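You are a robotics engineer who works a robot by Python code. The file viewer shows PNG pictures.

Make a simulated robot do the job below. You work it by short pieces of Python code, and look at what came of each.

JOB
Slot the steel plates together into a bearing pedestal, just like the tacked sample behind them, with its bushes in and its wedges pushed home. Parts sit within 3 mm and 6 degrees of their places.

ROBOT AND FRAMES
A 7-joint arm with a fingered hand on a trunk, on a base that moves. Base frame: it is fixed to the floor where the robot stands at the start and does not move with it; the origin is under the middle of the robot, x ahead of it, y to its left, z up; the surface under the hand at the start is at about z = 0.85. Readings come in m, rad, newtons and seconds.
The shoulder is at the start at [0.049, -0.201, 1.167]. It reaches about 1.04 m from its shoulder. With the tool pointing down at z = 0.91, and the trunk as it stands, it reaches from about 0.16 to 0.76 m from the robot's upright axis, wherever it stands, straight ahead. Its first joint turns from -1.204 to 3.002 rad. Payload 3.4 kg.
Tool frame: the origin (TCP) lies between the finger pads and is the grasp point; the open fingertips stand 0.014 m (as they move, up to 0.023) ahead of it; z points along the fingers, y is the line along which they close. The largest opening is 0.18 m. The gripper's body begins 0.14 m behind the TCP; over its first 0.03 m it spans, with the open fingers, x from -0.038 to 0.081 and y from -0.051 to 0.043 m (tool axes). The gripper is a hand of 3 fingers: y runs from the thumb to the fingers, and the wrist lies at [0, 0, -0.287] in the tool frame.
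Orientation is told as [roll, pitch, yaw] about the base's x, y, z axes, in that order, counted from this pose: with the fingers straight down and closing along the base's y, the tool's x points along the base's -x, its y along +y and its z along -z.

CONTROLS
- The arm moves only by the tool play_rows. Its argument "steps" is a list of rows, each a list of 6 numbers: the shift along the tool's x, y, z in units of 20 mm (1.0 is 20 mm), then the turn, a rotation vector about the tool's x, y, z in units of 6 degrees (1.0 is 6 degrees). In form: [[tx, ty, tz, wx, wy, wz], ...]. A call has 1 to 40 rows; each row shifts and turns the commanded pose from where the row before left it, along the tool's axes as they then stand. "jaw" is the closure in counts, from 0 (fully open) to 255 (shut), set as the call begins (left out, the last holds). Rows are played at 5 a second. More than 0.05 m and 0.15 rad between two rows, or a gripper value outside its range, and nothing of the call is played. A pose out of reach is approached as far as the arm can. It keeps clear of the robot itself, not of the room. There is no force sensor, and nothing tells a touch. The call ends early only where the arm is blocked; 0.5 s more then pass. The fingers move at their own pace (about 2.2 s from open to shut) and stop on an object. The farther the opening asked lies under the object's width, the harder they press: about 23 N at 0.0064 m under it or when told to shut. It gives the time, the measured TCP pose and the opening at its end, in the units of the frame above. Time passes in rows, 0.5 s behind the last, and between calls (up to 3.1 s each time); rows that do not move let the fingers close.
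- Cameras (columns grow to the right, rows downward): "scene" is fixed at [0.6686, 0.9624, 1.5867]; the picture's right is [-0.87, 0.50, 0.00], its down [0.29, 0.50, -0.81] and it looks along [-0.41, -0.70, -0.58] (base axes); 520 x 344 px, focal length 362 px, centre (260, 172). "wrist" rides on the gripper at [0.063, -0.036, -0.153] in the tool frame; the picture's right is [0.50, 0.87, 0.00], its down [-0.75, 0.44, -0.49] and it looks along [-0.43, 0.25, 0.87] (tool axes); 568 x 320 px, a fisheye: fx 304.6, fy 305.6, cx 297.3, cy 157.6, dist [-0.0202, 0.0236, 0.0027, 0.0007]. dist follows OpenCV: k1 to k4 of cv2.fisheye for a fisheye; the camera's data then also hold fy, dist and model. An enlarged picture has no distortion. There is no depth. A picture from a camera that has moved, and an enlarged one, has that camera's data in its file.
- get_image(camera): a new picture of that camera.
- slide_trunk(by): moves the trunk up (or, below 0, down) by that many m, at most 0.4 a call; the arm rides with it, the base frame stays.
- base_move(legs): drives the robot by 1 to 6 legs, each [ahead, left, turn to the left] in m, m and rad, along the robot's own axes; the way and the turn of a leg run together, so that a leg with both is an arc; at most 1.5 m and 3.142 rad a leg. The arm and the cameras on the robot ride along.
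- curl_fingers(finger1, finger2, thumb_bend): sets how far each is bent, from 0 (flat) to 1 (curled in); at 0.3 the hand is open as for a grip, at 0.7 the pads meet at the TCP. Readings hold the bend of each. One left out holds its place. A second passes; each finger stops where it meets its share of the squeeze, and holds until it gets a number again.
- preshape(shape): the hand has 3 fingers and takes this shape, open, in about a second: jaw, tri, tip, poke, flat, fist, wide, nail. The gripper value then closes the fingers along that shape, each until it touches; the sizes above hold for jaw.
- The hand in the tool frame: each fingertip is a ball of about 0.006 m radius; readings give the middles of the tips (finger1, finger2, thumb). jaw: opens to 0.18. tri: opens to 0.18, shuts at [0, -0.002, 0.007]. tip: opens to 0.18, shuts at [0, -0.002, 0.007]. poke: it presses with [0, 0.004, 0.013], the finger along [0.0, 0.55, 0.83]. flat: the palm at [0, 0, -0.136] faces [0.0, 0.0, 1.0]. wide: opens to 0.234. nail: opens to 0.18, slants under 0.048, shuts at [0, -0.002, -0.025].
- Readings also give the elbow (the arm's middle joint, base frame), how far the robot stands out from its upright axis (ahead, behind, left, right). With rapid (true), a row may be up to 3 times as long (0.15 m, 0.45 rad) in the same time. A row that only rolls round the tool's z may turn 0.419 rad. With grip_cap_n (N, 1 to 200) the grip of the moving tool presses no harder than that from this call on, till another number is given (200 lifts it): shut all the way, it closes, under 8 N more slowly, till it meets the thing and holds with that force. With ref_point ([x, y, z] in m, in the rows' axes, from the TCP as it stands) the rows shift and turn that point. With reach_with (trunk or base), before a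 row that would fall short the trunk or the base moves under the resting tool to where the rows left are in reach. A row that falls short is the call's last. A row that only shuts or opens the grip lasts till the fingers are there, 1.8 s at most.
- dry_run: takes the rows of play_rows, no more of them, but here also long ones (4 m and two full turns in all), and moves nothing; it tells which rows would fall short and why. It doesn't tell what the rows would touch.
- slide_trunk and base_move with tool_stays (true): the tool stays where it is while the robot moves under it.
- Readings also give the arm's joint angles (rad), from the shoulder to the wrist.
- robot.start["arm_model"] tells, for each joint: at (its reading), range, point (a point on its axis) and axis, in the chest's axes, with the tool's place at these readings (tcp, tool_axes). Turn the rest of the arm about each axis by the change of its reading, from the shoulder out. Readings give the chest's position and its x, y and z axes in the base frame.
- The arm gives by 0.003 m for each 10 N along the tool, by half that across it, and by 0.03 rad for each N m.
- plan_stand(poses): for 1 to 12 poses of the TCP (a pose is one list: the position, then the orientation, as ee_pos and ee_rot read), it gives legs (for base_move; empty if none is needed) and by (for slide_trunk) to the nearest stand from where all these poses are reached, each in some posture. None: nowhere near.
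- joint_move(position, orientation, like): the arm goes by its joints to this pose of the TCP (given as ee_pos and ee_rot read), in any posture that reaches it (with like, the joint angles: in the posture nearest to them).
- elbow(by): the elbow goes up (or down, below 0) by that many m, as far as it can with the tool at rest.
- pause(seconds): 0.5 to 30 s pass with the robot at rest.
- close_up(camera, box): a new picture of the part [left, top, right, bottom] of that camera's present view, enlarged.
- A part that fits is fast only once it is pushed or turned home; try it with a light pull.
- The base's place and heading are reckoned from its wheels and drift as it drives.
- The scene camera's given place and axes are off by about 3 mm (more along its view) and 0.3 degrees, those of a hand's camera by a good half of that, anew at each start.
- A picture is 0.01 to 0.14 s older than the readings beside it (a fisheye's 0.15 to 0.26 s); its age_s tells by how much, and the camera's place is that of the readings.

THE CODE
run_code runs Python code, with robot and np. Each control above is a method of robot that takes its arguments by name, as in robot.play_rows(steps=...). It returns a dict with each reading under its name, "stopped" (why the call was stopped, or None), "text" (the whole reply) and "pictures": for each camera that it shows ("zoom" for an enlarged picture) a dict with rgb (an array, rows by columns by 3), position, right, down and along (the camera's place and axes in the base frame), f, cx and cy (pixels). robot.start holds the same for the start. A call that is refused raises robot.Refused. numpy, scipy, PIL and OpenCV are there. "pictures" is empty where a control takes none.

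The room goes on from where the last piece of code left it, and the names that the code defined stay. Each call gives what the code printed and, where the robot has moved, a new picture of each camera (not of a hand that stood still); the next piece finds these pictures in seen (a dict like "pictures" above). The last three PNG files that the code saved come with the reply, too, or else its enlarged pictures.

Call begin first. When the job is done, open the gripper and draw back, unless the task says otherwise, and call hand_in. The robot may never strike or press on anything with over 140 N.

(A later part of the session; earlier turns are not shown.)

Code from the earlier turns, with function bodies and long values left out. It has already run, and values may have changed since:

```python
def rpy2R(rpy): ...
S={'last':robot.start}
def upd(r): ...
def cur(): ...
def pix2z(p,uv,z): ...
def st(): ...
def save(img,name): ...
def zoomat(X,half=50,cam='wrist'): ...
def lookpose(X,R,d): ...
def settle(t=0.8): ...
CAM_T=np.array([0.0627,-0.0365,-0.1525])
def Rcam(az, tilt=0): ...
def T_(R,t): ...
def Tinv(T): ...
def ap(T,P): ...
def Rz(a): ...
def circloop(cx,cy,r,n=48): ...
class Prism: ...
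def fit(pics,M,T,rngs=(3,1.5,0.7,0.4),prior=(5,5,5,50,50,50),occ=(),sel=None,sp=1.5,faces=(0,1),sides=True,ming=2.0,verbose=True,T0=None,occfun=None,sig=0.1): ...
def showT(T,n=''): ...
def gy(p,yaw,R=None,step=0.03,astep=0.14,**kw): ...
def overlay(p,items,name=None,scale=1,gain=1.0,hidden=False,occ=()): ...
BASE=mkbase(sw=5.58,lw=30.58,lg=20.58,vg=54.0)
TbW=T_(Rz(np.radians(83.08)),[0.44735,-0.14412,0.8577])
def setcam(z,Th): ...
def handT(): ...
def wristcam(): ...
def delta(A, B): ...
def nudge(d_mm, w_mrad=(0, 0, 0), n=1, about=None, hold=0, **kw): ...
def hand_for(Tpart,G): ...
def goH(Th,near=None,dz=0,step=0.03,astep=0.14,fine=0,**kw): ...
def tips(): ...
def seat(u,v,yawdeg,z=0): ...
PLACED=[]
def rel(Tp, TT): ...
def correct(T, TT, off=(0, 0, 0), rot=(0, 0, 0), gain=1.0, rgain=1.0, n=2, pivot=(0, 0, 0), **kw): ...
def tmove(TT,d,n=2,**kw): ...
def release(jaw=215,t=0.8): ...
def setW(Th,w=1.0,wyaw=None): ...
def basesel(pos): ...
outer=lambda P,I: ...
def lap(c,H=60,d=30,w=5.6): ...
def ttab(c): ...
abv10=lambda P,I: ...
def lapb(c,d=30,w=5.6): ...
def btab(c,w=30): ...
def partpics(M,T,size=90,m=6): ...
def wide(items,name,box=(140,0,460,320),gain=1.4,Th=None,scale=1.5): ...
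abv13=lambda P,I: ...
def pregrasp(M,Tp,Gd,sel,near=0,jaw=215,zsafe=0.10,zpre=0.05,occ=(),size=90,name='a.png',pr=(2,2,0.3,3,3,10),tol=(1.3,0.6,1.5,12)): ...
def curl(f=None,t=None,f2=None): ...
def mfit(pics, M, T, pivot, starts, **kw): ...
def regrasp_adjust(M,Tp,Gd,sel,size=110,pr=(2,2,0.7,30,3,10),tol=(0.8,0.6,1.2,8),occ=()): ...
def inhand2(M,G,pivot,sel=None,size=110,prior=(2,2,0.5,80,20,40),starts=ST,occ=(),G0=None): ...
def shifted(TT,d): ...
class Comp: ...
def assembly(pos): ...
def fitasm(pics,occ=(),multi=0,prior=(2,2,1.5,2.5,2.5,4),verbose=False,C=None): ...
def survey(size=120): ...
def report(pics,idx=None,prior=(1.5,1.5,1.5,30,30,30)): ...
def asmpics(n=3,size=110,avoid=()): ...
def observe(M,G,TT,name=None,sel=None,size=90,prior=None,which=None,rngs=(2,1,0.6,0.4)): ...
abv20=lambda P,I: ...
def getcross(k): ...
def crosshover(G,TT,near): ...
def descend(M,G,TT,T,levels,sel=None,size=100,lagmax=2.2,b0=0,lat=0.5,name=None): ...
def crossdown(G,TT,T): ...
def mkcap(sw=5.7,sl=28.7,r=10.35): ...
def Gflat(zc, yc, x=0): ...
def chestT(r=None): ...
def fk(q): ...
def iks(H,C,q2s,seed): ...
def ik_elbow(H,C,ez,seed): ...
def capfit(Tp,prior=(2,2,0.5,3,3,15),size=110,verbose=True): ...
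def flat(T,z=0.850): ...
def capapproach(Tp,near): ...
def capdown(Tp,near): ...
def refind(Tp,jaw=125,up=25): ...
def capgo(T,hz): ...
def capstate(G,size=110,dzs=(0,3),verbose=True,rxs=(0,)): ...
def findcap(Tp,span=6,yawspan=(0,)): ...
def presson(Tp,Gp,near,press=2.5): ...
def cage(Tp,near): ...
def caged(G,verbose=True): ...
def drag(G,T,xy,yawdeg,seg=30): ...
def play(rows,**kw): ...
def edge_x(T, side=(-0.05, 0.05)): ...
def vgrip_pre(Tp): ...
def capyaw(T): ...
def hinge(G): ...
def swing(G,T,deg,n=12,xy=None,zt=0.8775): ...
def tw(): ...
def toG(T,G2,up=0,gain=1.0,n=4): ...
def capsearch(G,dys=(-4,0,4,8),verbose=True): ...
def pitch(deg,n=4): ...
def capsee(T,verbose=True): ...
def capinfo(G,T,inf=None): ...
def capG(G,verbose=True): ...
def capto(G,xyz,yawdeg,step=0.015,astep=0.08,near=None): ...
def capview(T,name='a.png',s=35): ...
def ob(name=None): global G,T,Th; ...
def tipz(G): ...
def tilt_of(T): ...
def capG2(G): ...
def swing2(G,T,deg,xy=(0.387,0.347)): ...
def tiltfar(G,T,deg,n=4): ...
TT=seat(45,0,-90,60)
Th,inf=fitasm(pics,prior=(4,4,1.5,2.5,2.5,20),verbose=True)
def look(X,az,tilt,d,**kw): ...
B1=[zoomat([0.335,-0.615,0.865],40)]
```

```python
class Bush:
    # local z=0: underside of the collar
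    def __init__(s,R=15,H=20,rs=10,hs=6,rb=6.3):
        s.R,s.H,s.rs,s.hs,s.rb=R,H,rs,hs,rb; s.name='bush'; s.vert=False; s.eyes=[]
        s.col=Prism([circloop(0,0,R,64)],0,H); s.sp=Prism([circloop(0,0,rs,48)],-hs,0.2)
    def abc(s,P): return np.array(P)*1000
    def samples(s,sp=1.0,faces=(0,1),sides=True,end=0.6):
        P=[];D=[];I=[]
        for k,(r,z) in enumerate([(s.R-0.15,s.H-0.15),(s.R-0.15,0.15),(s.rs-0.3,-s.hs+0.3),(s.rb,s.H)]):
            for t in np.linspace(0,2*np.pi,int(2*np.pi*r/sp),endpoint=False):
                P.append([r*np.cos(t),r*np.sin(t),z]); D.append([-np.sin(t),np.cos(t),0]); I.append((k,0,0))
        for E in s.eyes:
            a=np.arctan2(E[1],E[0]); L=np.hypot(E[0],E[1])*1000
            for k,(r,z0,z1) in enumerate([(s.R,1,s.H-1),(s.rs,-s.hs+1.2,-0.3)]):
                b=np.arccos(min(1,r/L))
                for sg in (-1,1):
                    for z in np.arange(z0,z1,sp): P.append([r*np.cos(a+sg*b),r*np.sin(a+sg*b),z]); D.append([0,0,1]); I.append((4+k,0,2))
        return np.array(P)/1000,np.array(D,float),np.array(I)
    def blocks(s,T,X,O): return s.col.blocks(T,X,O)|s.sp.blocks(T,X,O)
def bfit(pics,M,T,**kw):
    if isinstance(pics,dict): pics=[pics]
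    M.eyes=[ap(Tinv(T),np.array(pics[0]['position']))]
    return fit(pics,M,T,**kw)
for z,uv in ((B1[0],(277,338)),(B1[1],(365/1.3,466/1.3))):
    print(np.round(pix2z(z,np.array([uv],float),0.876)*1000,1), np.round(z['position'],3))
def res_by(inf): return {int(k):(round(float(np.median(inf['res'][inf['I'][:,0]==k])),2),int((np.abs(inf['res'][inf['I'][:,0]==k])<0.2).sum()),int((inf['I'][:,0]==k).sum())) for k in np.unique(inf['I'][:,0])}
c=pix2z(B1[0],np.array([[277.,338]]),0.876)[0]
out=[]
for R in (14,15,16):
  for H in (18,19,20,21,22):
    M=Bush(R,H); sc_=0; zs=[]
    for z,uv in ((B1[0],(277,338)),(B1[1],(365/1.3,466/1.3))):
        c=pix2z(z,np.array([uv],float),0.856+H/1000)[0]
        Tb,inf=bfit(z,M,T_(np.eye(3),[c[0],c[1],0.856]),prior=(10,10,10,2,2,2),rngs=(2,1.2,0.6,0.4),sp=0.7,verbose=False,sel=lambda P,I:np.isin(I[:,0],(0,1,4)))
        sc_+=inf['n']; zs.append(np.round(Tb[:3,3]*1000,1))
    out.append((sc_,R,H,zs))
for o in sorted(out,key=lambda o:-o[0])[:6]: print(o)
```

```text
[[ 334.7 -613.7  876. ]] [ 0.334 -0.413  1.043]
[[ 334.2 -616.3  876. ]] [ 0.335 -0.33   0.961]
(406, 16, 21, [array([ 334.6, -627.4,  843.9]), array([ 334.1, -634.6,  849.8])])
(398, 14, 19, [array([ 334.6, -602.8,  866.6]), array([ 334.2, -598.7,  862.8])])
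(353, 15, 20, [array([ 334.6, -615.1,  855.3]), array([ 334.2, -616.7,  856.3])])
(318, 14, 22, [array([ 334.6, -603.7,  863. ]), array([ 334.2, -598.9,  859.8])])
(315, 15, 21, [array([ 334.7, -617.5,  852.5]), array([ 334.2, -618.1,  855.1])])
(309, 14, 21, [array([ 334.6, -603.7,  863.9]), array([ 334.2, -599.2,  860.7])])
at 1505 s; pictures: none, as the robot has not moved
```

```python
BUSH=Bush(15,20.1,10,5.8,6.3)
ims=[]
for z,c in ((B1[0],[0.3346,-0.6151,0.8556]),(B1[1],[0.3342,-0.6167,0.856])):
    Tb,inf=bfit(z,BUSH,T_(np.eye(3),c),prior=(5,5,3,2,2,2),rngs=(1.2,0.6,0.4),sp=0.7); print(res_by(inf),np.round(Tb[:3,3]*1000,1))
    ims.append(overlay(z,[(BUSH,Tb)],None,1,1.4))
save(np.hstack(ims),'a.png')
def look(X,az,tilt,d,minz=0.90,**kw):
    R=Rcam(az,tilt); p=lookpose(ap(Tinv(S['W']),np.array(X,float)),R,d)
    tp=np.array(S['last']['fingertips']) if 'jaw' not in kw else np.array([[0.083,0.048,0.007],[-0.083,0.048,0.007],[0,-0.096,0.007]])
    lo=(tp@R.T+p)[:,2].min()-0.008; print('tcp',np.round(p,3),'lowest tip',round(lo,3))
    if lo<minz: raise RuntimeError('too low')
    gy(p,az-30,R,**kw); settle(0.7)
TB=[T_(np.eye(3),[0.453,-0.4405,0.860]),T_(np.eye(3),[0.3344,-0.6158,0.8558])]
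gy([0.40,-0.46,1.0],203,rpy2R([0,0,np.radians(203)]),jaw=120)
look(TB[0][:3,3]+[0,0,0.01],203,0,0.25); st()
z=zoomat(TB[0][:3,3]+[0,0,0.01],40); Tb,inf=bfit(z,BUSH,TB[0],prior=(6,6,1,2,2,2),rngs=(5,3,1.2,0.6,0.4),sp=0.7); print(res_by(inf)); showT(Tb); overlay(z,[(BUSH,Tb)],'b.png',1,1.4)
```

```text
bush inl 164 / 271 / 277 rms 0.070 dx [-0.01 -0.29 -0.64  0.09  0.14 -0.  ] sd [0.04 0.34 0.3  1.97 1.93 2.  ]
{0: (-0.01, 65, 107), 1: (0.0, 58, 58), 3: (-0.34, 2, 54), 4: (-0.0, 39, 52)} [ 334.6 -615.4  855. ]
bush inl 190 / 254 / 262 rms 0.075 dx [-0.02  0.06  0.36 -0.24 -0.08  0.  ] sd [0.04 0.55 0.19 1.89 1.86 2.  ]
{0: (-0.02, 62, 88), 1: (-0.04, 59, 59), 3: (-0.22, 19, 53), 4: (-0.03, 48, 52), 5: (0.01, 2, 2)} [ 334.2 -616.6  856.4]
tcp [ 0.506 -0.417  0.935] lowest tip 0.92
pos [0.505, -0.4164, 0.9367] rot [0.004, -0.002, 3.023] w 0.0947 t 1510.1 q [1.752, 1.196, -1.649, 1.497, -1.541, 1.604, -1.141]
bush inl 224 / 260 / 279 rms 0.067 dx [ 1.37  0.88  0.04 -0.18  0.69  0.  ] sd [0.18 0.08 0.35 1.84 1.83 2.  ]
{0: (-0.04, 116, 116), 1: (0.05, 54, 54), 3: (0.05, 13, 38), 4: (-0.03, 41, 52)}
 t [ 454.37 -439.62  860.04] rpy deg [-0.01  0.04  0.  ]
at 1510 s; pictures: scene, wrist, a.png, b.png
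```

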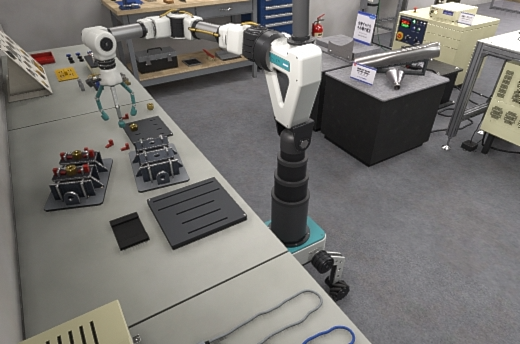

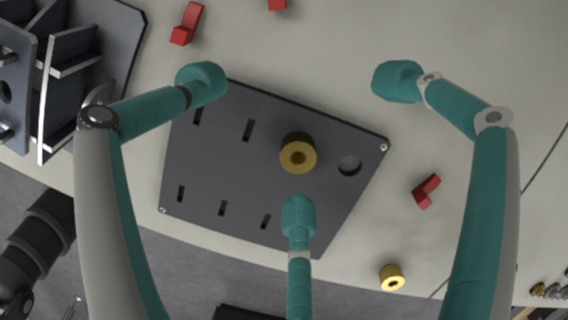

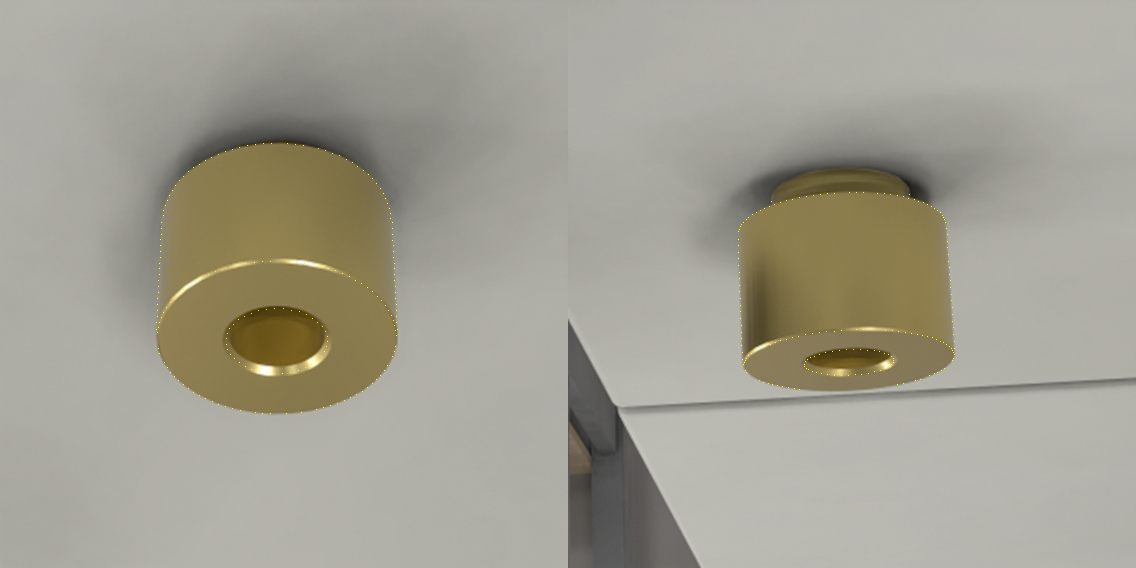

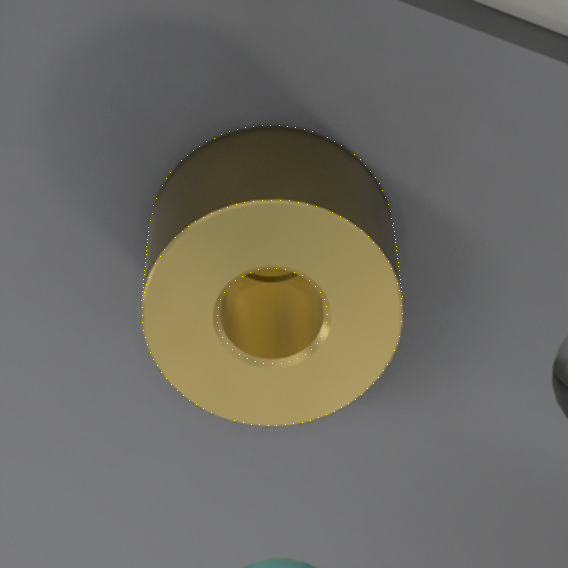

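```python
BUSH=Bush(15,20.1,10,5.8,6.7); TB[0]=T_(np.eye(3),Tb[:3,3])
Rt0=rpy2R([0,0,0])
def Gb(depth=0.021): return T_(Rt0.T,[0,0,depth])     # bush frame has the hand's yaw
def bsee(T,size=90,prior=(2,2,1,3,3,1),verbose=True):
    BUSH.eyes=[ap(Tinv(T),np.array(wristcam()['position']))]
    pics=partpics(BUSH,T,size); T,inf=bfit(pics,BUSH,T,prior=prior,rngs=(2.5,1.2,0.6,0.4),sp=0.7,verbose=False)
    G=Tinv(pics[0]['Th'])@T; S['bp']=pics
    if verbose: print('bush',np.round(T[:3,3]*1000,1),'tilt',np.round(T[:2,2]*1000),'G',np.round(G[:3,3]*1000,1),np.round(rel(G,Gb())[3:]),inf['n'],'/',inf['nv'])
    return G,T
def bpre(c,yaw):
    T=T_(Rz(np.radians(yaw)),c)
    goH(hand_for(T,Gb()),near=yaw,dz=0.035,fine=1,jaw=185); settle(0.6); G,T=bsee(T,prior=(4,4,1,3,3,1))
    for hz in (14,0,0):
        d=delta(handT(),hand_for(flat(T,T[2,3]),Gb())); d[2]+=hz
        if hz==0 and np.abs(d[:3]).max()<0.6: break
        nudge(d[:3]*[0.85,0.85,1],d[3:]*0.7*(np.abs(d[3:]).max()>6),n=3); settle(0.6); G,T=bsee(T)
    return G,T
r=upd(robot.preshape(shape='tri')); tips()
G,T=bpre(TB[0][:3,3],173.08); tips(); wide([(BUSH,T)],'a.png',box=(190,40,390,240))
```

```text
w 0.1791 tips [[82.6, 48.2, 7.4], [-82.9, 48.0, 7.9], [0.3, -96.4, 7.0]]
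bush [ 453.7 -439.7  860.2] tilt [1. 1.] G [-0.9 -1.2 54.9] [ 4. -1.  4.] 238 / 283
bush [ 454.2 -439.   860.2] tilt [2. 3.] G [-0.8 -0.4 34.8] [ 5. -2.  3.] 237 / 283
bush [ 454.  -439.7  860. ] tilt [2. 3.] G [-0.8 -0.5 22.5] [ 3.  2. -2.] 238 / 282
bush [ 454.1 -439.1  860. ] tilt [2. 4.] G [-0.4  0.3 20.9] [ 4.  1. -3.] 233 / 282
w 0.0495 tips [[26.7, 14.5, 6.5], [-27.5, 16.1, 8.1], [0.2, -31.1, 6.7]]
at 1519 s; pictures: scene, wrist, a.png
```

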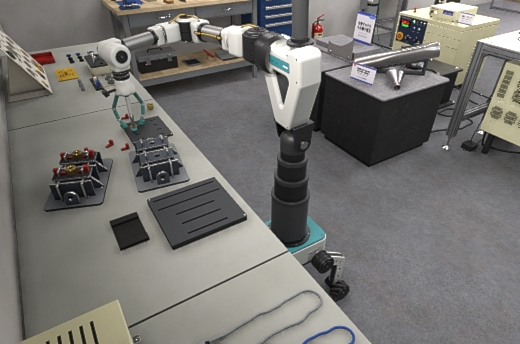

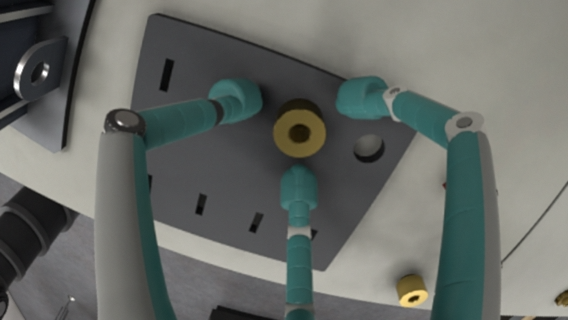

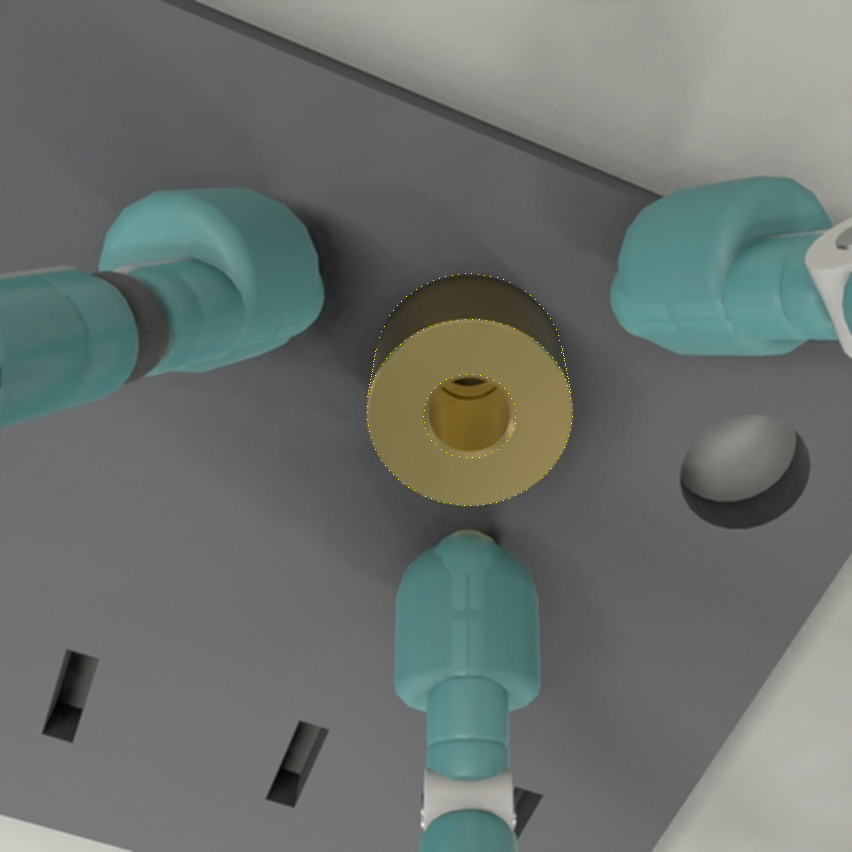

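```python
play([[0.]*6],jaw=198); settle(0.5)
play([[0.]*6]*3,jaw=255,grip_cap_n=7); settle(1.0); tips(); G,T=bsee(T)
play([[0.]*6]*2,jaw=255,grip_cap_n=14); settle(0.8); tips(); G,T=bsee(T)
def bG(G,prior=(1.5,1.5,1,60,60,1)):
    return bsee(S['W']@T_(cur()[1],cur()[0])@G,prior=prior)
nudge([0,0,4],n=3); settle(0.6); G,T=bG(G)
nudge([0,0,14],n=4); settle(0.6); G,T=bG(G); tips()
wide([(BUSH,T)],'a.png',box=(220,60,380,220))
```

```text
w 0.0266 tips [[15.7, 8.7, 7.2], [-16.8, 9.9, 7.6], [-0.2, -17.8, 6.2]]
bush [ 453.7 -439.2  860. ] tilt [3. 4.] G [-0.  -0.1 20. ] [ 3.  1. -3.] 162 / 282
w 0.0264 tips [[14.8, 9.0, 7.5], [-15.8, 8.3, 7.7], [-0.2, -17.8, 6.2]]
bush [ 453.6 -439.4  860. ] tilt [4. 4.] G [-0.2  0.1 19.7] [ 3.  0. -3.] 145 / 281
bush [ 453.3 -438.3  864.1] tilt [  4. -14.] G [-0.3 -0.2 20. ] [-14.  -1.  -4.] 149 / 281
bush [ 454.2 -438.   879.2] tilt [  4. -19.] G [-0.3 -0.3 20. ] [-17.  -2.  -5.] 149 / 281
w 0.0264 tips [[14.8, 9.0, 7.5], [-15.8, 8.3, 7.7], [-0.2, -17.8, 6.2]]
at 1528 s; pictures: scene, wrist, a.png
```

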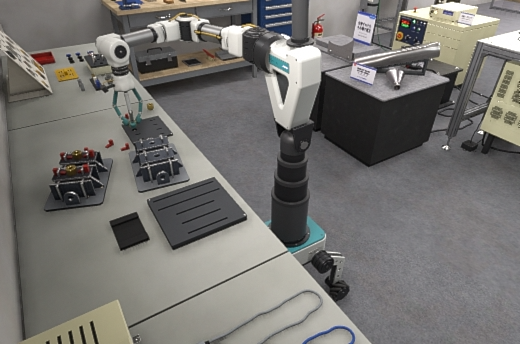

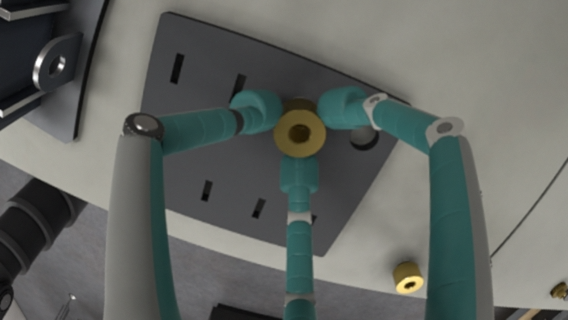

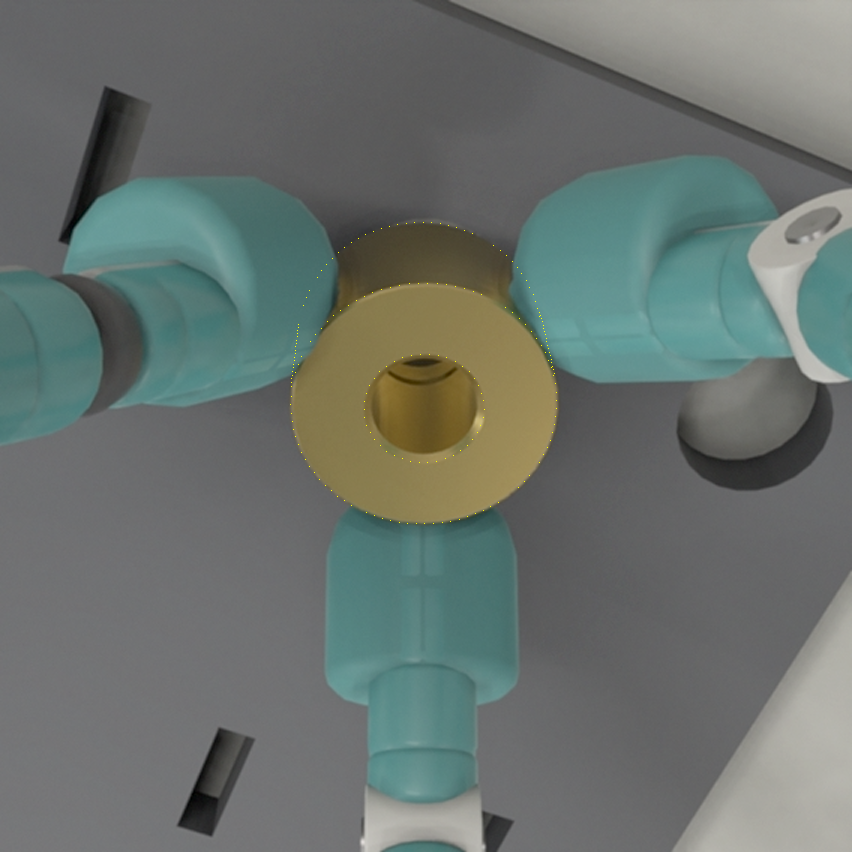

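```python
def bob(name=None):
    global G,T,Th
    BUSH.eyes=[ap(Tinv(G),CAM_T)]
    G,T,Th=observe(BUSH,G,TT,name,None,90); return rel(T,TT)
TT=seat(45,0,90,66); showT(TT)
nudge([0,0,95],n=5)
goH(hand_for(T_(TT[:3,:3],TT[:3,3]+[0,0,0.05]),G),near=173,step=0.02); settle(0.5)
goH(hand_for(T_(TT[:3,:3],TT[:3,3]+[0,0,0.028]),G),near=173); settle(0.6); st()
S['G0']=Gb(0.020); S['pprior']=(1.5,1.5,0.6,20,20,0.5)
e=bob(); wide([(BUSH,T),(BASE,TbW)]+PLACED,'a.png',Th=Th,box=(190,30,410,250))
```

```text
t [452.77 -99.45 924.  ] rpy deg [  0.     0.   173.08]
pos [0.4587, -0.0944, 0.9709] rot [0.018, 0.006, 3.038] w 0.0265 t 1535.6 q [1.731, 0.67, -1.517, 1.754, -1.497, 1.681, -0.367]
err [-0.99 -0.53 28.54] [3. 9. 9.] slip [-0.08  0.05  0.08] [4. 2. 5.] nb 1696 / 1983 np 155 / 281 0.05 dW [ 0.5 -0.2  1.2]
at 1536 s; pictures: scene, wrist, a.png
```

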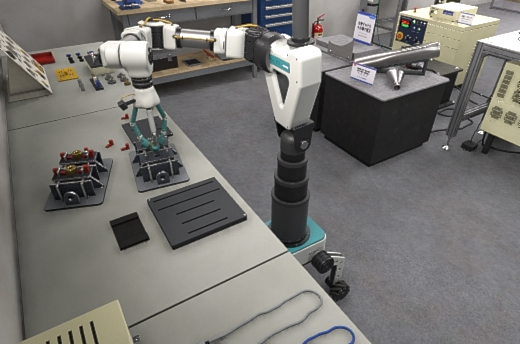

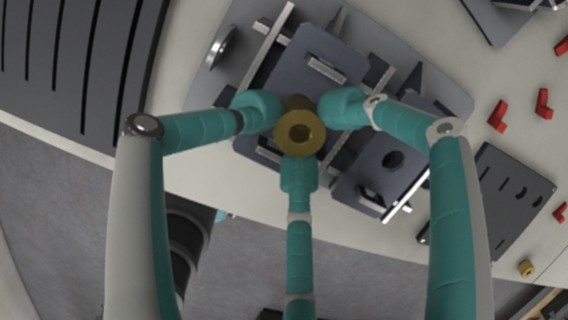

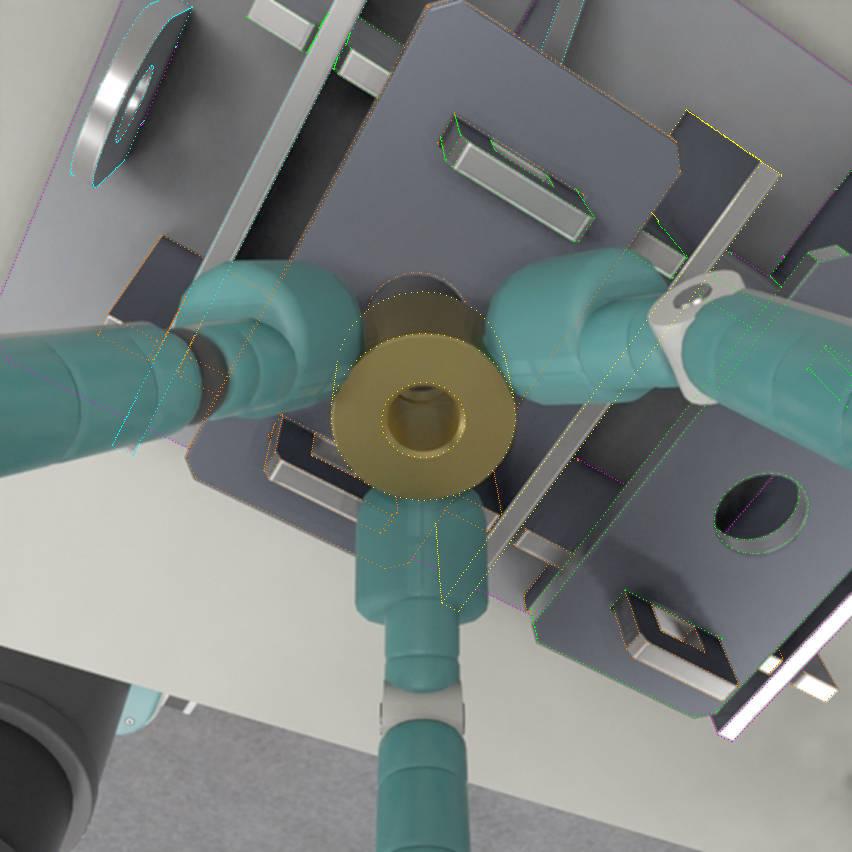

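```python
def binsert():
    global G,T,e
    correct(T,TT,(0,0,13),rgain=0,n=3); e=bob()
    for i in range(5):
        correct(T,TT,(0,0,8),gain=1 if i==0 else 0.6,rgain=0); e=bob()
        if np.hypot(e[0],e[1])<0.4: break
    lag=0
    while e[2]>0.7:
        z0_=e[2]; dz=min(1.8,e[2]+0.2)
        tmove(TT,[np.clip(-0.6*e[0],-.5,.5),np.clip(-0.6*e[1],-.5,.5),-dz]); e=bob()
        lag=max(0,0.8*lag+dz-(z0_-e[2]))
        if lag>1.8 or np.abs(e[3:5]).max()>70: print('stop',lag); return False
    return True
setW(Th); ok=binsert(); print(ok); tips()
wide([(BUSH,T),(BASE,TbW)]+PLACED,'a.png',Th=Th,box=(210,40,390,220))
```

```text
W corr [ 0.5 -0.2  1.2 -0.  -2.6 -2. ]
err [-0.32  2.05 14.29] [2. 9. 7.] slip [0.   0.01 0.  ] [ 0. -0.  0.] nb 1540 / 1781 np 153 / 281 0.05 dW [0.2 0.5 1.3]
err [-1.3  -0.62  7.05] [21.  5.  9.] slip [-0.19 -0.17 -0.1 ] [18. -3.  0.] nb 1345 / 1636 np 150 / 282 0.05 dW [-0.3  0.3  0.6]
err [-0.67 -0.64  7.78] [22.  7.  9.] slip [ 0.06 -0.15  0.16] [ 0.  2. -0.] nb 1357 / 1656 np 152 / 282 0.04 dW [-0.1  0.4  0.8]
err [0.34 0.65 8.47] [20.  7.  8.] slip [ 0.    0.   -0.01] [ 0. -0.  0.] nb 1497 / 1701 np 152 / 282 0.04 dW [-0.4  0.4  0.5]
err [0.15 0.63 8.43] [20.  5.  8.] slip [-0.18  0.01  0.  ] [-0. -2.  0.] nb 1525 / 1702 np 150 / 282 0.05 dW [-0.4  0.3  0.5]
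err [-0.14 -0.95  8.18] [22.  6.  9.] slip [ 0.13 -0.06 -0.02] [ 1.  1. -0.] nb 1333 / 1632 np 152 / 282 0.04 dW [-0.8 -0.6  1. ]
err [-0.58 -0.17  7.  ] [20.  7.  8.] slip [-0.   -0.01  0.02] [-0. -0.  0.] nb 1399 / 1611 np 152 / 282 0.05 dW [-0.3  0.7  1.3]
err [0.37 0.12 3.98] [11. 10.  7.] slip [-0.04  0.11  0.05] [-9.  3. -0.] nb 1381 / 1604 np 147 / 281 0.05 dW [-0.5  0.2  0.3]
err [-0.31  0.38  2.  ] [12.  9.  7.] slip [0.02 0.01 0.01] [ 1. -1.  0.] nb 1386 / 1597 np 148 / 281 0.05 dW [-0.5 -0.3  1.1]
err [ 0.13 -0.09  1.37] [ 7. -2.  8.] slip [0.15 0.16 0.1 ] [ -5. -10.   0.] nb 1367 / 1584 np 154 / 281 0.05 dW [-0.3  0.4  1.3]
err [ 0.23 -0.09  1.03] [ 7. -1.  8.] slip [ 0.12 -0.07  0.08] [ 0. -0. -0.] nb 1362 / 1577 np 154 / 281 0.05 dW [-0.4  0.4  1.2]
stop 2.16656593623166
False
w 0.0263 tips [[15.4, 9.0, 7.1], [-15.8, 8.3, 7.7], [0.4, -18.2, 5.4]]
at 1550 s; pictures: scene, wrist, a.png
```

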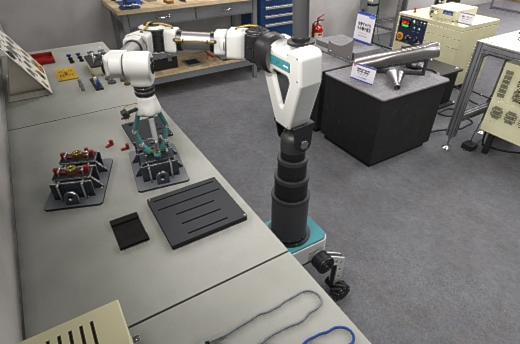

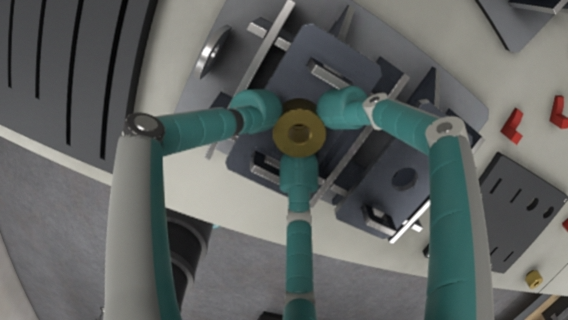

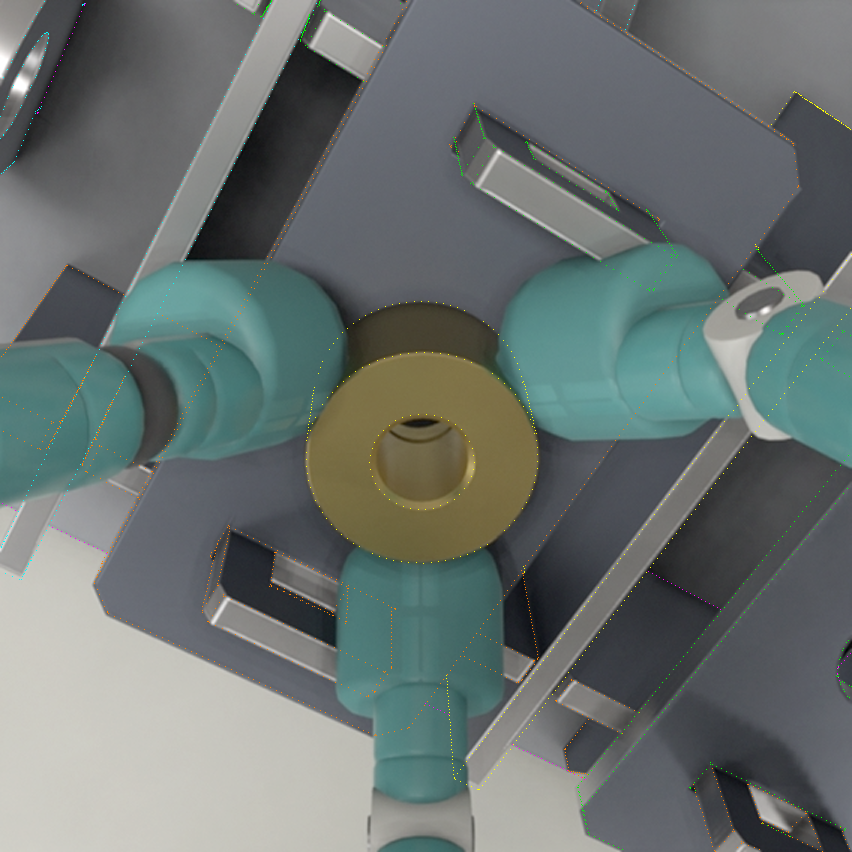

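```python
tmove(TT,[0,0,0.6]); release(200,1.0); tips()
nudge([0,0,25],n=4); settle(0.5); play([[0.]*6],jaw=170); settle(0.7)
def bcheck(TT):
    Th,pics=survey(); z=zoomat(TT[:3,3]+[0,0,0.01],40); setcam(z,Th)
    Tb,inf=bfit(z,BUSH,TT,prior=(2,2,3,40,40,1),rngs=(2.5,1.2,0.6,0.4),sp=0.7,occ=PLACED); print('bush err',np.round(rel(Tb,TT),2))
    wide([(BUSH,Tb),(BASE,TbW)]+PLACED,'a.png',Th=Th,box=(190,20,410,240)); return Th
Th=bcheck(TT); SEATED=[(BUSH,TT.copy())]
```

```text
w 0.0391 tips [[21.8, 12.6, 6.6], [-22.0, 13.3, 6.7], [0.2, -25.2, 7.2]]
best start 0 0 2030 / 2342 / 3320
dW [-0.   0.9  1.3  1.4 -1.4 -1.2]
bush inl 260 / 271 / 282 rms 0.068 dx [-0.18  0.25  1.23 -1.49  2.8   0.  ] sd [0.11 0.07 0.36 4.4  4.14 1.  ]
bush err [ 0.23 -0.21  1.23  1.81 -2.6   0.  ]
at 1557 s; pictures: scene, wrist, a.png
```

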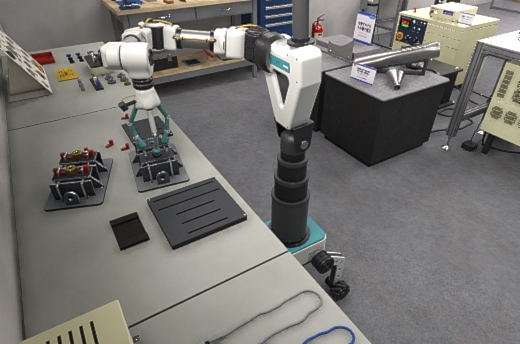

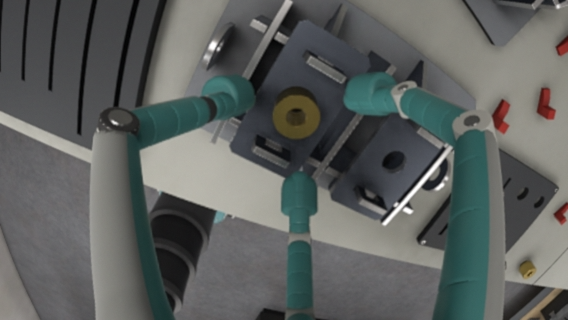

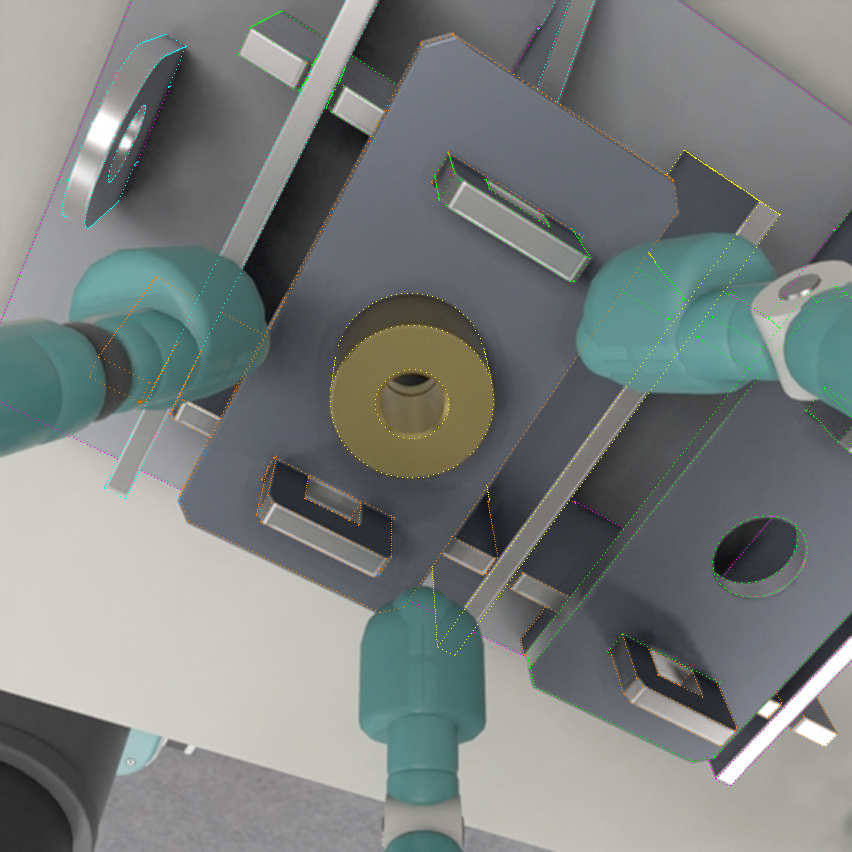

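```python
nudge([0,0,30],n=2)
goH(hand_for(T_(Rz(np.radians(173.08)),TB[1][:3,3]),Gb()),near=173,dz=0.12); settle(0.4); print(S['last']['elbow'])
G,T=bpre(TB[1][:3,3],173.08); tips(); wide([(BUSH,T)],'a.png',box=(190,40,390,240))
```

```text
Traceback (most recent call last):
  File "code178", line 2, in <module>
    goH(hand_for(T_(Rz(np.radians(173.08)),TB[1][:3,3]),Gb()),near=173,dz=0.12); settle(0.4); print(S['last']['elbow'])
                                                                                 ~~~~~~^^^^^
  File "code7", line 3, in settle
    return upd(robot.pause(seconds=t))
               ~~~~~~~~~~~^^^^^^^^^^^
Refused: 0.4 is not a number from 0.5 to 30
at 1562 s; pictures: scene, wrist
```

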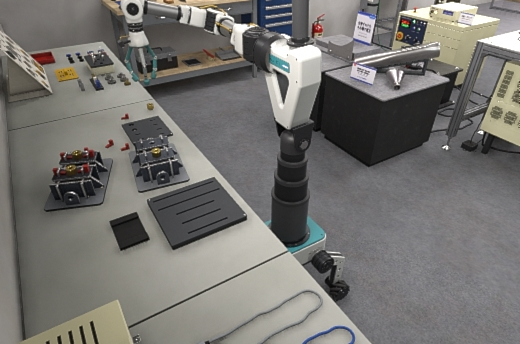

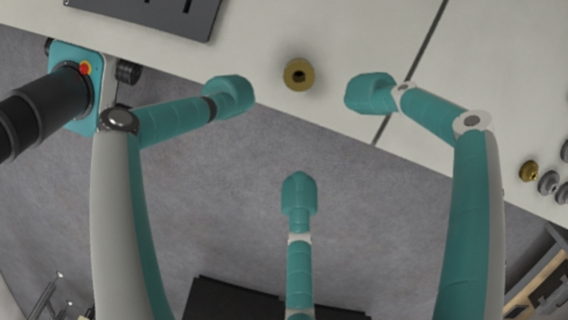

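```python
settle(0.5); print(S['last']['elbow']); G,T=bsee(T_(Rz(np.radians(173.08)),TB[1][:3,3]),prior=(6,6,1,3,3,1))
G,T=bpre(T[:3,3],173.08); tips(); wide([(BUSH,T)],'a.png',box=(190,40,390,240))
```

```text
[-0.0046, -0.5919, 1.1991]
bush [ 335.1 -615.2  856. ] tilt [1. 1.] G [  1.3  -3.  143.7] [-6. -3.  8.] 243 / 282
bush [ 334.8 -614.7  855.4] tilt [2. 1.] G [-0.5  0.  56.1] [ 4. -4. -2.] 250 / 282
bush [ 335.7 -614.4  856. ] tilt [2. 1.] G [-0.9 -0.  33.9] [ 4. -4. -2.] 239 / 282
bush [ 334.9 -615.7  856. ] tilt [3. 1.] G [ 0.6 -0.2 20.5] [ 4. -5. -2.] 239 / 281
bush [ 334.6 -615.2  856.3] tilt [4. 1.] G [ 0.2  0.7 22.3] [ 4. -6. -3.] 241 / 281
w 0.0485 tips [[26.6, 15.7, 7.6], [-26.9, 14.5, 6.6], [-0.1, -30.9, 7.7]]
at 1570 s; pictures: scene, wrist, a.png
```

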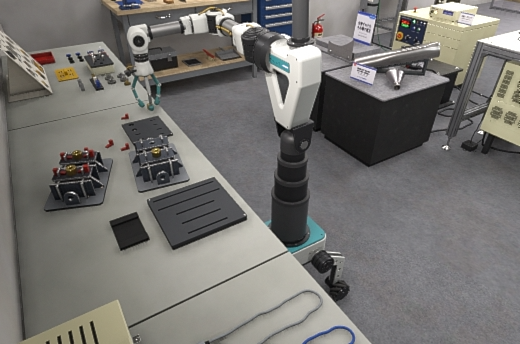

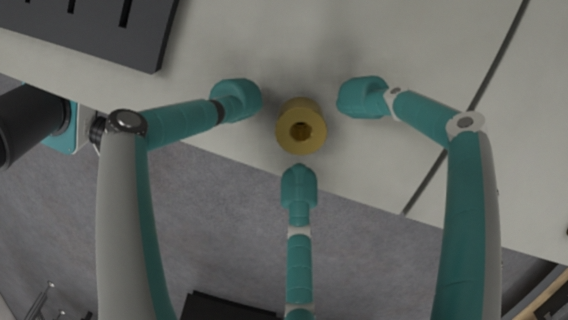

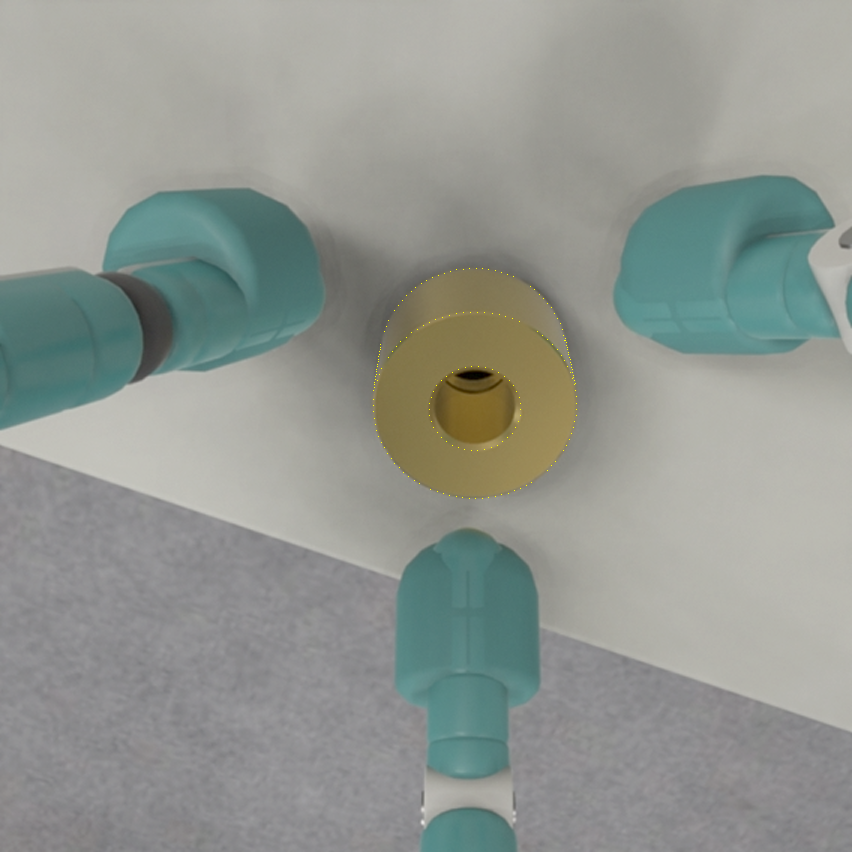

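```python
nudge([0,0,-1.5],n=2); settle(0.5)
play([[0.]*6],jaw=198); settle(0.5)
play([[0.]*6]*3,jaw=255,grip_cap_n=7); settle(1.0); tips(); G,T=bsee(T,prior=(2,2,1,20,20,1))
play([[0.]*6]*2,jaw=255,grip_cap_n=14); settle(0.8); tips(); G,T=bsee(T,prior=(2,2,1,20,20,1))
nudge([0,0,15],n=4); settle(0.6); G,T=bG(G); tips()
assert T[2,3]>0.866
TT=seat(-45,0,90,66); S['G0']=Gb(G[2,3])
nudge([0,0,100],n=5)
goH(hand_for(T_(TT[:3,:3],TT[:3,3]+[0,0,0.05]),G),near=173,step=0.02); settle(0.5)
goH(hand_for(T_(TT[:3,:3],TT[:3,3]+[0,0,0.028]),G),near=173); settle(0.6); st()
e=bob(); wide([(BUSH,T),(BASE,TbW)]+PLACED,'a.png',Th=Th,box=(190,30,410,250))
```

```text
w 0.0254 tips [[15.3, 8.8, 7.6], [-17.2, 10.1, 7.6], [0.5, -18.7, 7.1]]
bush [ 334.4 -615.1  856.1] tilt [ 4. -3.] G [-0.7  0.3 19.8] [ 0. -6. -2.] 157 / 281
w 0.0251 tips [[16.5, 9.4, 7.4], [-15.6, 9.7, 7.5], [-0.2, -17.1, 6.0]]
bush [ 334.6 -615.3  856.3] tilt [12. -9.] G [-0.5  0.5 19.6] [ -4. -15.  -2.] 146 / 281
bush [ 335.5 -614.8  871.9] tilt [ 9. -6.] G [-0.7  0.5 19.6] [ -2. -13.  -2.] 151 / 281
w 0.0251 tips [[15.2, 8.7, 6.8], [-17.4, 9.8, 7.3], [-0.2, -17.1, 6.0]]
pos [0.4476, -0.1826, 0.9697] rot [0.001, 0.01, 3.029] w 0.0245 t 1587.2 q [1.646, 0.897, -1.374, 1.848, -1.532, 1.758, -0.494]
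err [ 0.13 -1.17 27.26] [ 7. -3.  3.] slip [-0.14 -0.33  0.13] [ 9. -0.  2.] nb 1617 / 1823 np 154 / 281 0.04 dW [ 0.2 -0.6  0.7]
at 1587 s; pictures: scene, wrist, a.png
```

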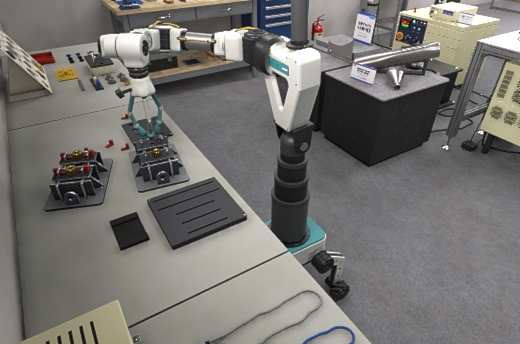

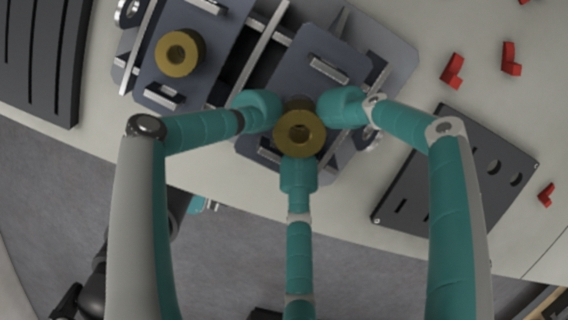

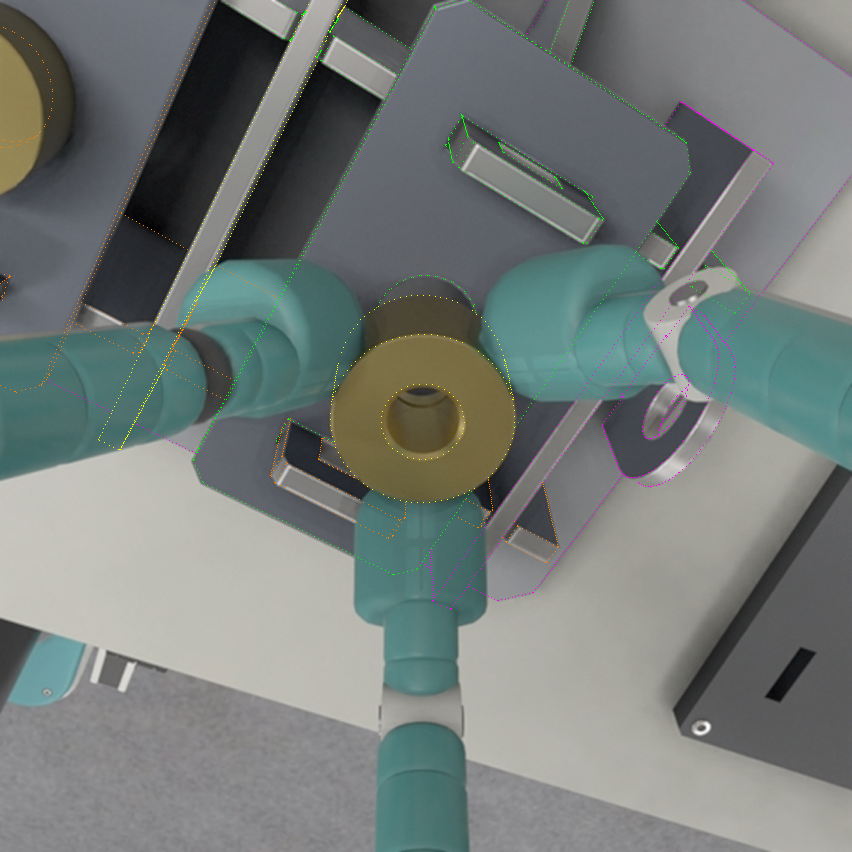

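```python
setW(Th); ok=binsert(); tips()
if e[2]<1.8:
    tmove(TT,[0,0,0.4]); release(200,1.0); tips()
    nudge([0,0,25],n=4); settle(0.5); play([[0.]*6],jaw=170); settle(0.7)
    Th=bcheck(TT); SEATED.append((BUSH,TT.copy()))
else: wide([(BUSH,T),(BASE,TbW)]+PLACED,'a.png',Th=Th,box=(210,40,390,220))
```

```text
W corr [ 0.2 -0.6  0.7  0.9 -1.2  0.8]
err [-0.78  1.15 13.04] [ 6. -4.  3.] slip [-0.2  -0.08  0.01] [-1. -1. -0.] nb 1346 / 1482 np 153 / 281 0.04 dW [-0.1  0.4  0.1]
err [ 0.66 -0.73  8.24] [11.  6.  3.] slip [ 0.14 -0.05  0.05] [ 5.  9. -0.] nb 1300 / 1442 np 151 / 282 0.04 dW [-0.3  0.9  1.1]
err [-0.03 -0.19  7.88] [10.  5.  3.] slip [0.08 0.07 0.11] [-1. -1. -0.] nb 1272 / 1443 np 149 / 282 0.04 dW [-0.6  1.   1.4]
err [0.52 0.01 6.28] [10.  5.  3.] slip [-0.05 -0.04 -0.  ] [ 0. -0.  0.] nb 1291 / 1454 np 148 / 282 0.04 dW [-0.6  1.5  0.3]
err [-0.37  0.2   4.37] [8. 6. 3.] slip [-0.03 -0.07  0.02] [-2.  1. -0.] nb 1258 / 1431 np 152 / 282 0.05 dW [-0.2  1.   1.1]
err [-0.54  0.18  3.1 ] [9. 5. 3.] slip [0.01 0.03 0.02] [ 1. -1.  0.] nb 1256 / 1426 np 151 / 282 0.06 dW [0.2 1.6 1.3]
err [0.3  0.23 1.46] [7. 1. 2.] slip [-0.02 -0.04  0.05] [-3. -3. -0.] nb 1245 / 1413 np 154 / 282 0.05 dW [-0.   0.7  1.1]
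err [0.43 0.14 1.09] [ 6. -3.  2.] slip [0.01 0.37 0.14] [-1. -5.  0.] nb 1246 / 1406 np 156 / 281 0.05 dW [-0.   0.7  1.1]
err [0.48 0.16 0.85] [ 5. -3.  3.] slip [0.19 0.19 0.  ] [-0.  1. -0.] nb 1255 / 1410 np 160 / 281 0.06 dW [-0.6 -0.3  1.1]
stop 2.467774862858584
w 0.0256 tips [[14.9, 8.1, 7.5], [-16.3, 10.1, 7.2], [0.6, -17.1, 6.5]]
w 0.0392 tips [[20.7, 12.6, 7.3], [-22.0, 13.2, 8.4], [0.2, -25.8, 6.9]]
best start 0 0 1795 / 2243 / 3370
dW [-0.7  0.8  0.9  1.3 -2.9  0.8]
bush inl 261 / 272 / 282 rms 0.073 dx [-0.68  0.11  1.2   1.3   5.78 -0.  ] sd [0.11 0.07 0.34 4.12 4.1  1.  ]
bush err [ 0.73 -0.03  1.2  -0.6  -5.9  -0.  ]
at 1606 s; pictures: scene, wrist, a.png
```

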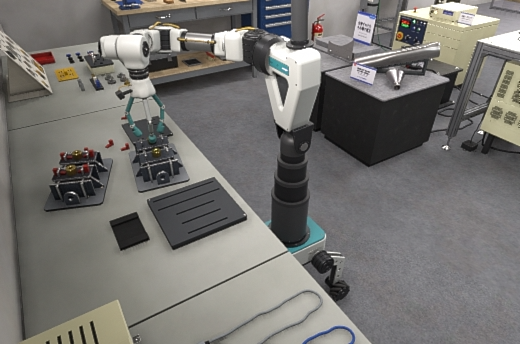

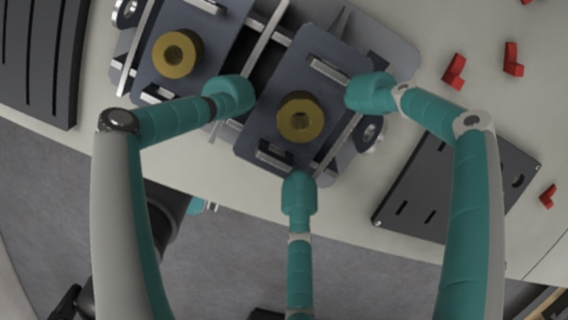

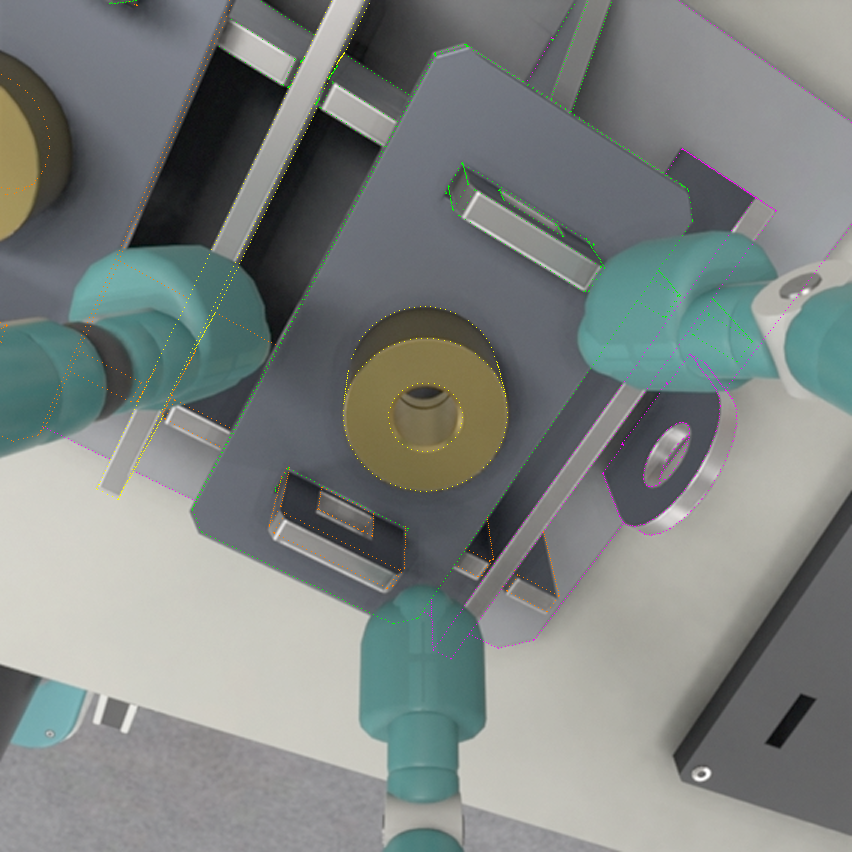

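```python
nudge([0,0,30],n=2)
gy([0.54,-0.33,1.02],173,rpy2R([0,0,np.radians(173)]),jaw=60)
WP=[]
Xw=[[0.52,-0.318,0.858],[0.566,-0.373,0.858],[0.637,-0.36,0.858]]
look([0.57,-0.345,0.858],270,12,0.30,minz=0.915)
WP.append([zoomat(x,32) for x in Xw]); wide([],'b.png')
save(np.hstack([overlay(z,[],None,1,1.3) for z in WP[0]]),'a.png'); st()
```

```text
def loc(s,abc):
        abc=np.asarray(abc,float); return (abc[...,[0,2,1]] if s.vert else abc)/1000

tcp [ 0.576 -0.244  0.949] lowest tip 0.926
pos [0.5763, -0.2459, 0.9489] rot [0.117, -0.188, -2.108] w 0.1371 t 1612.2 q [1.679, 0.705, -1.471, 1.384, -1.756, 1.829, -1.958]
at 1612 s; pictures: scene, wrist, b.png, a.png
```

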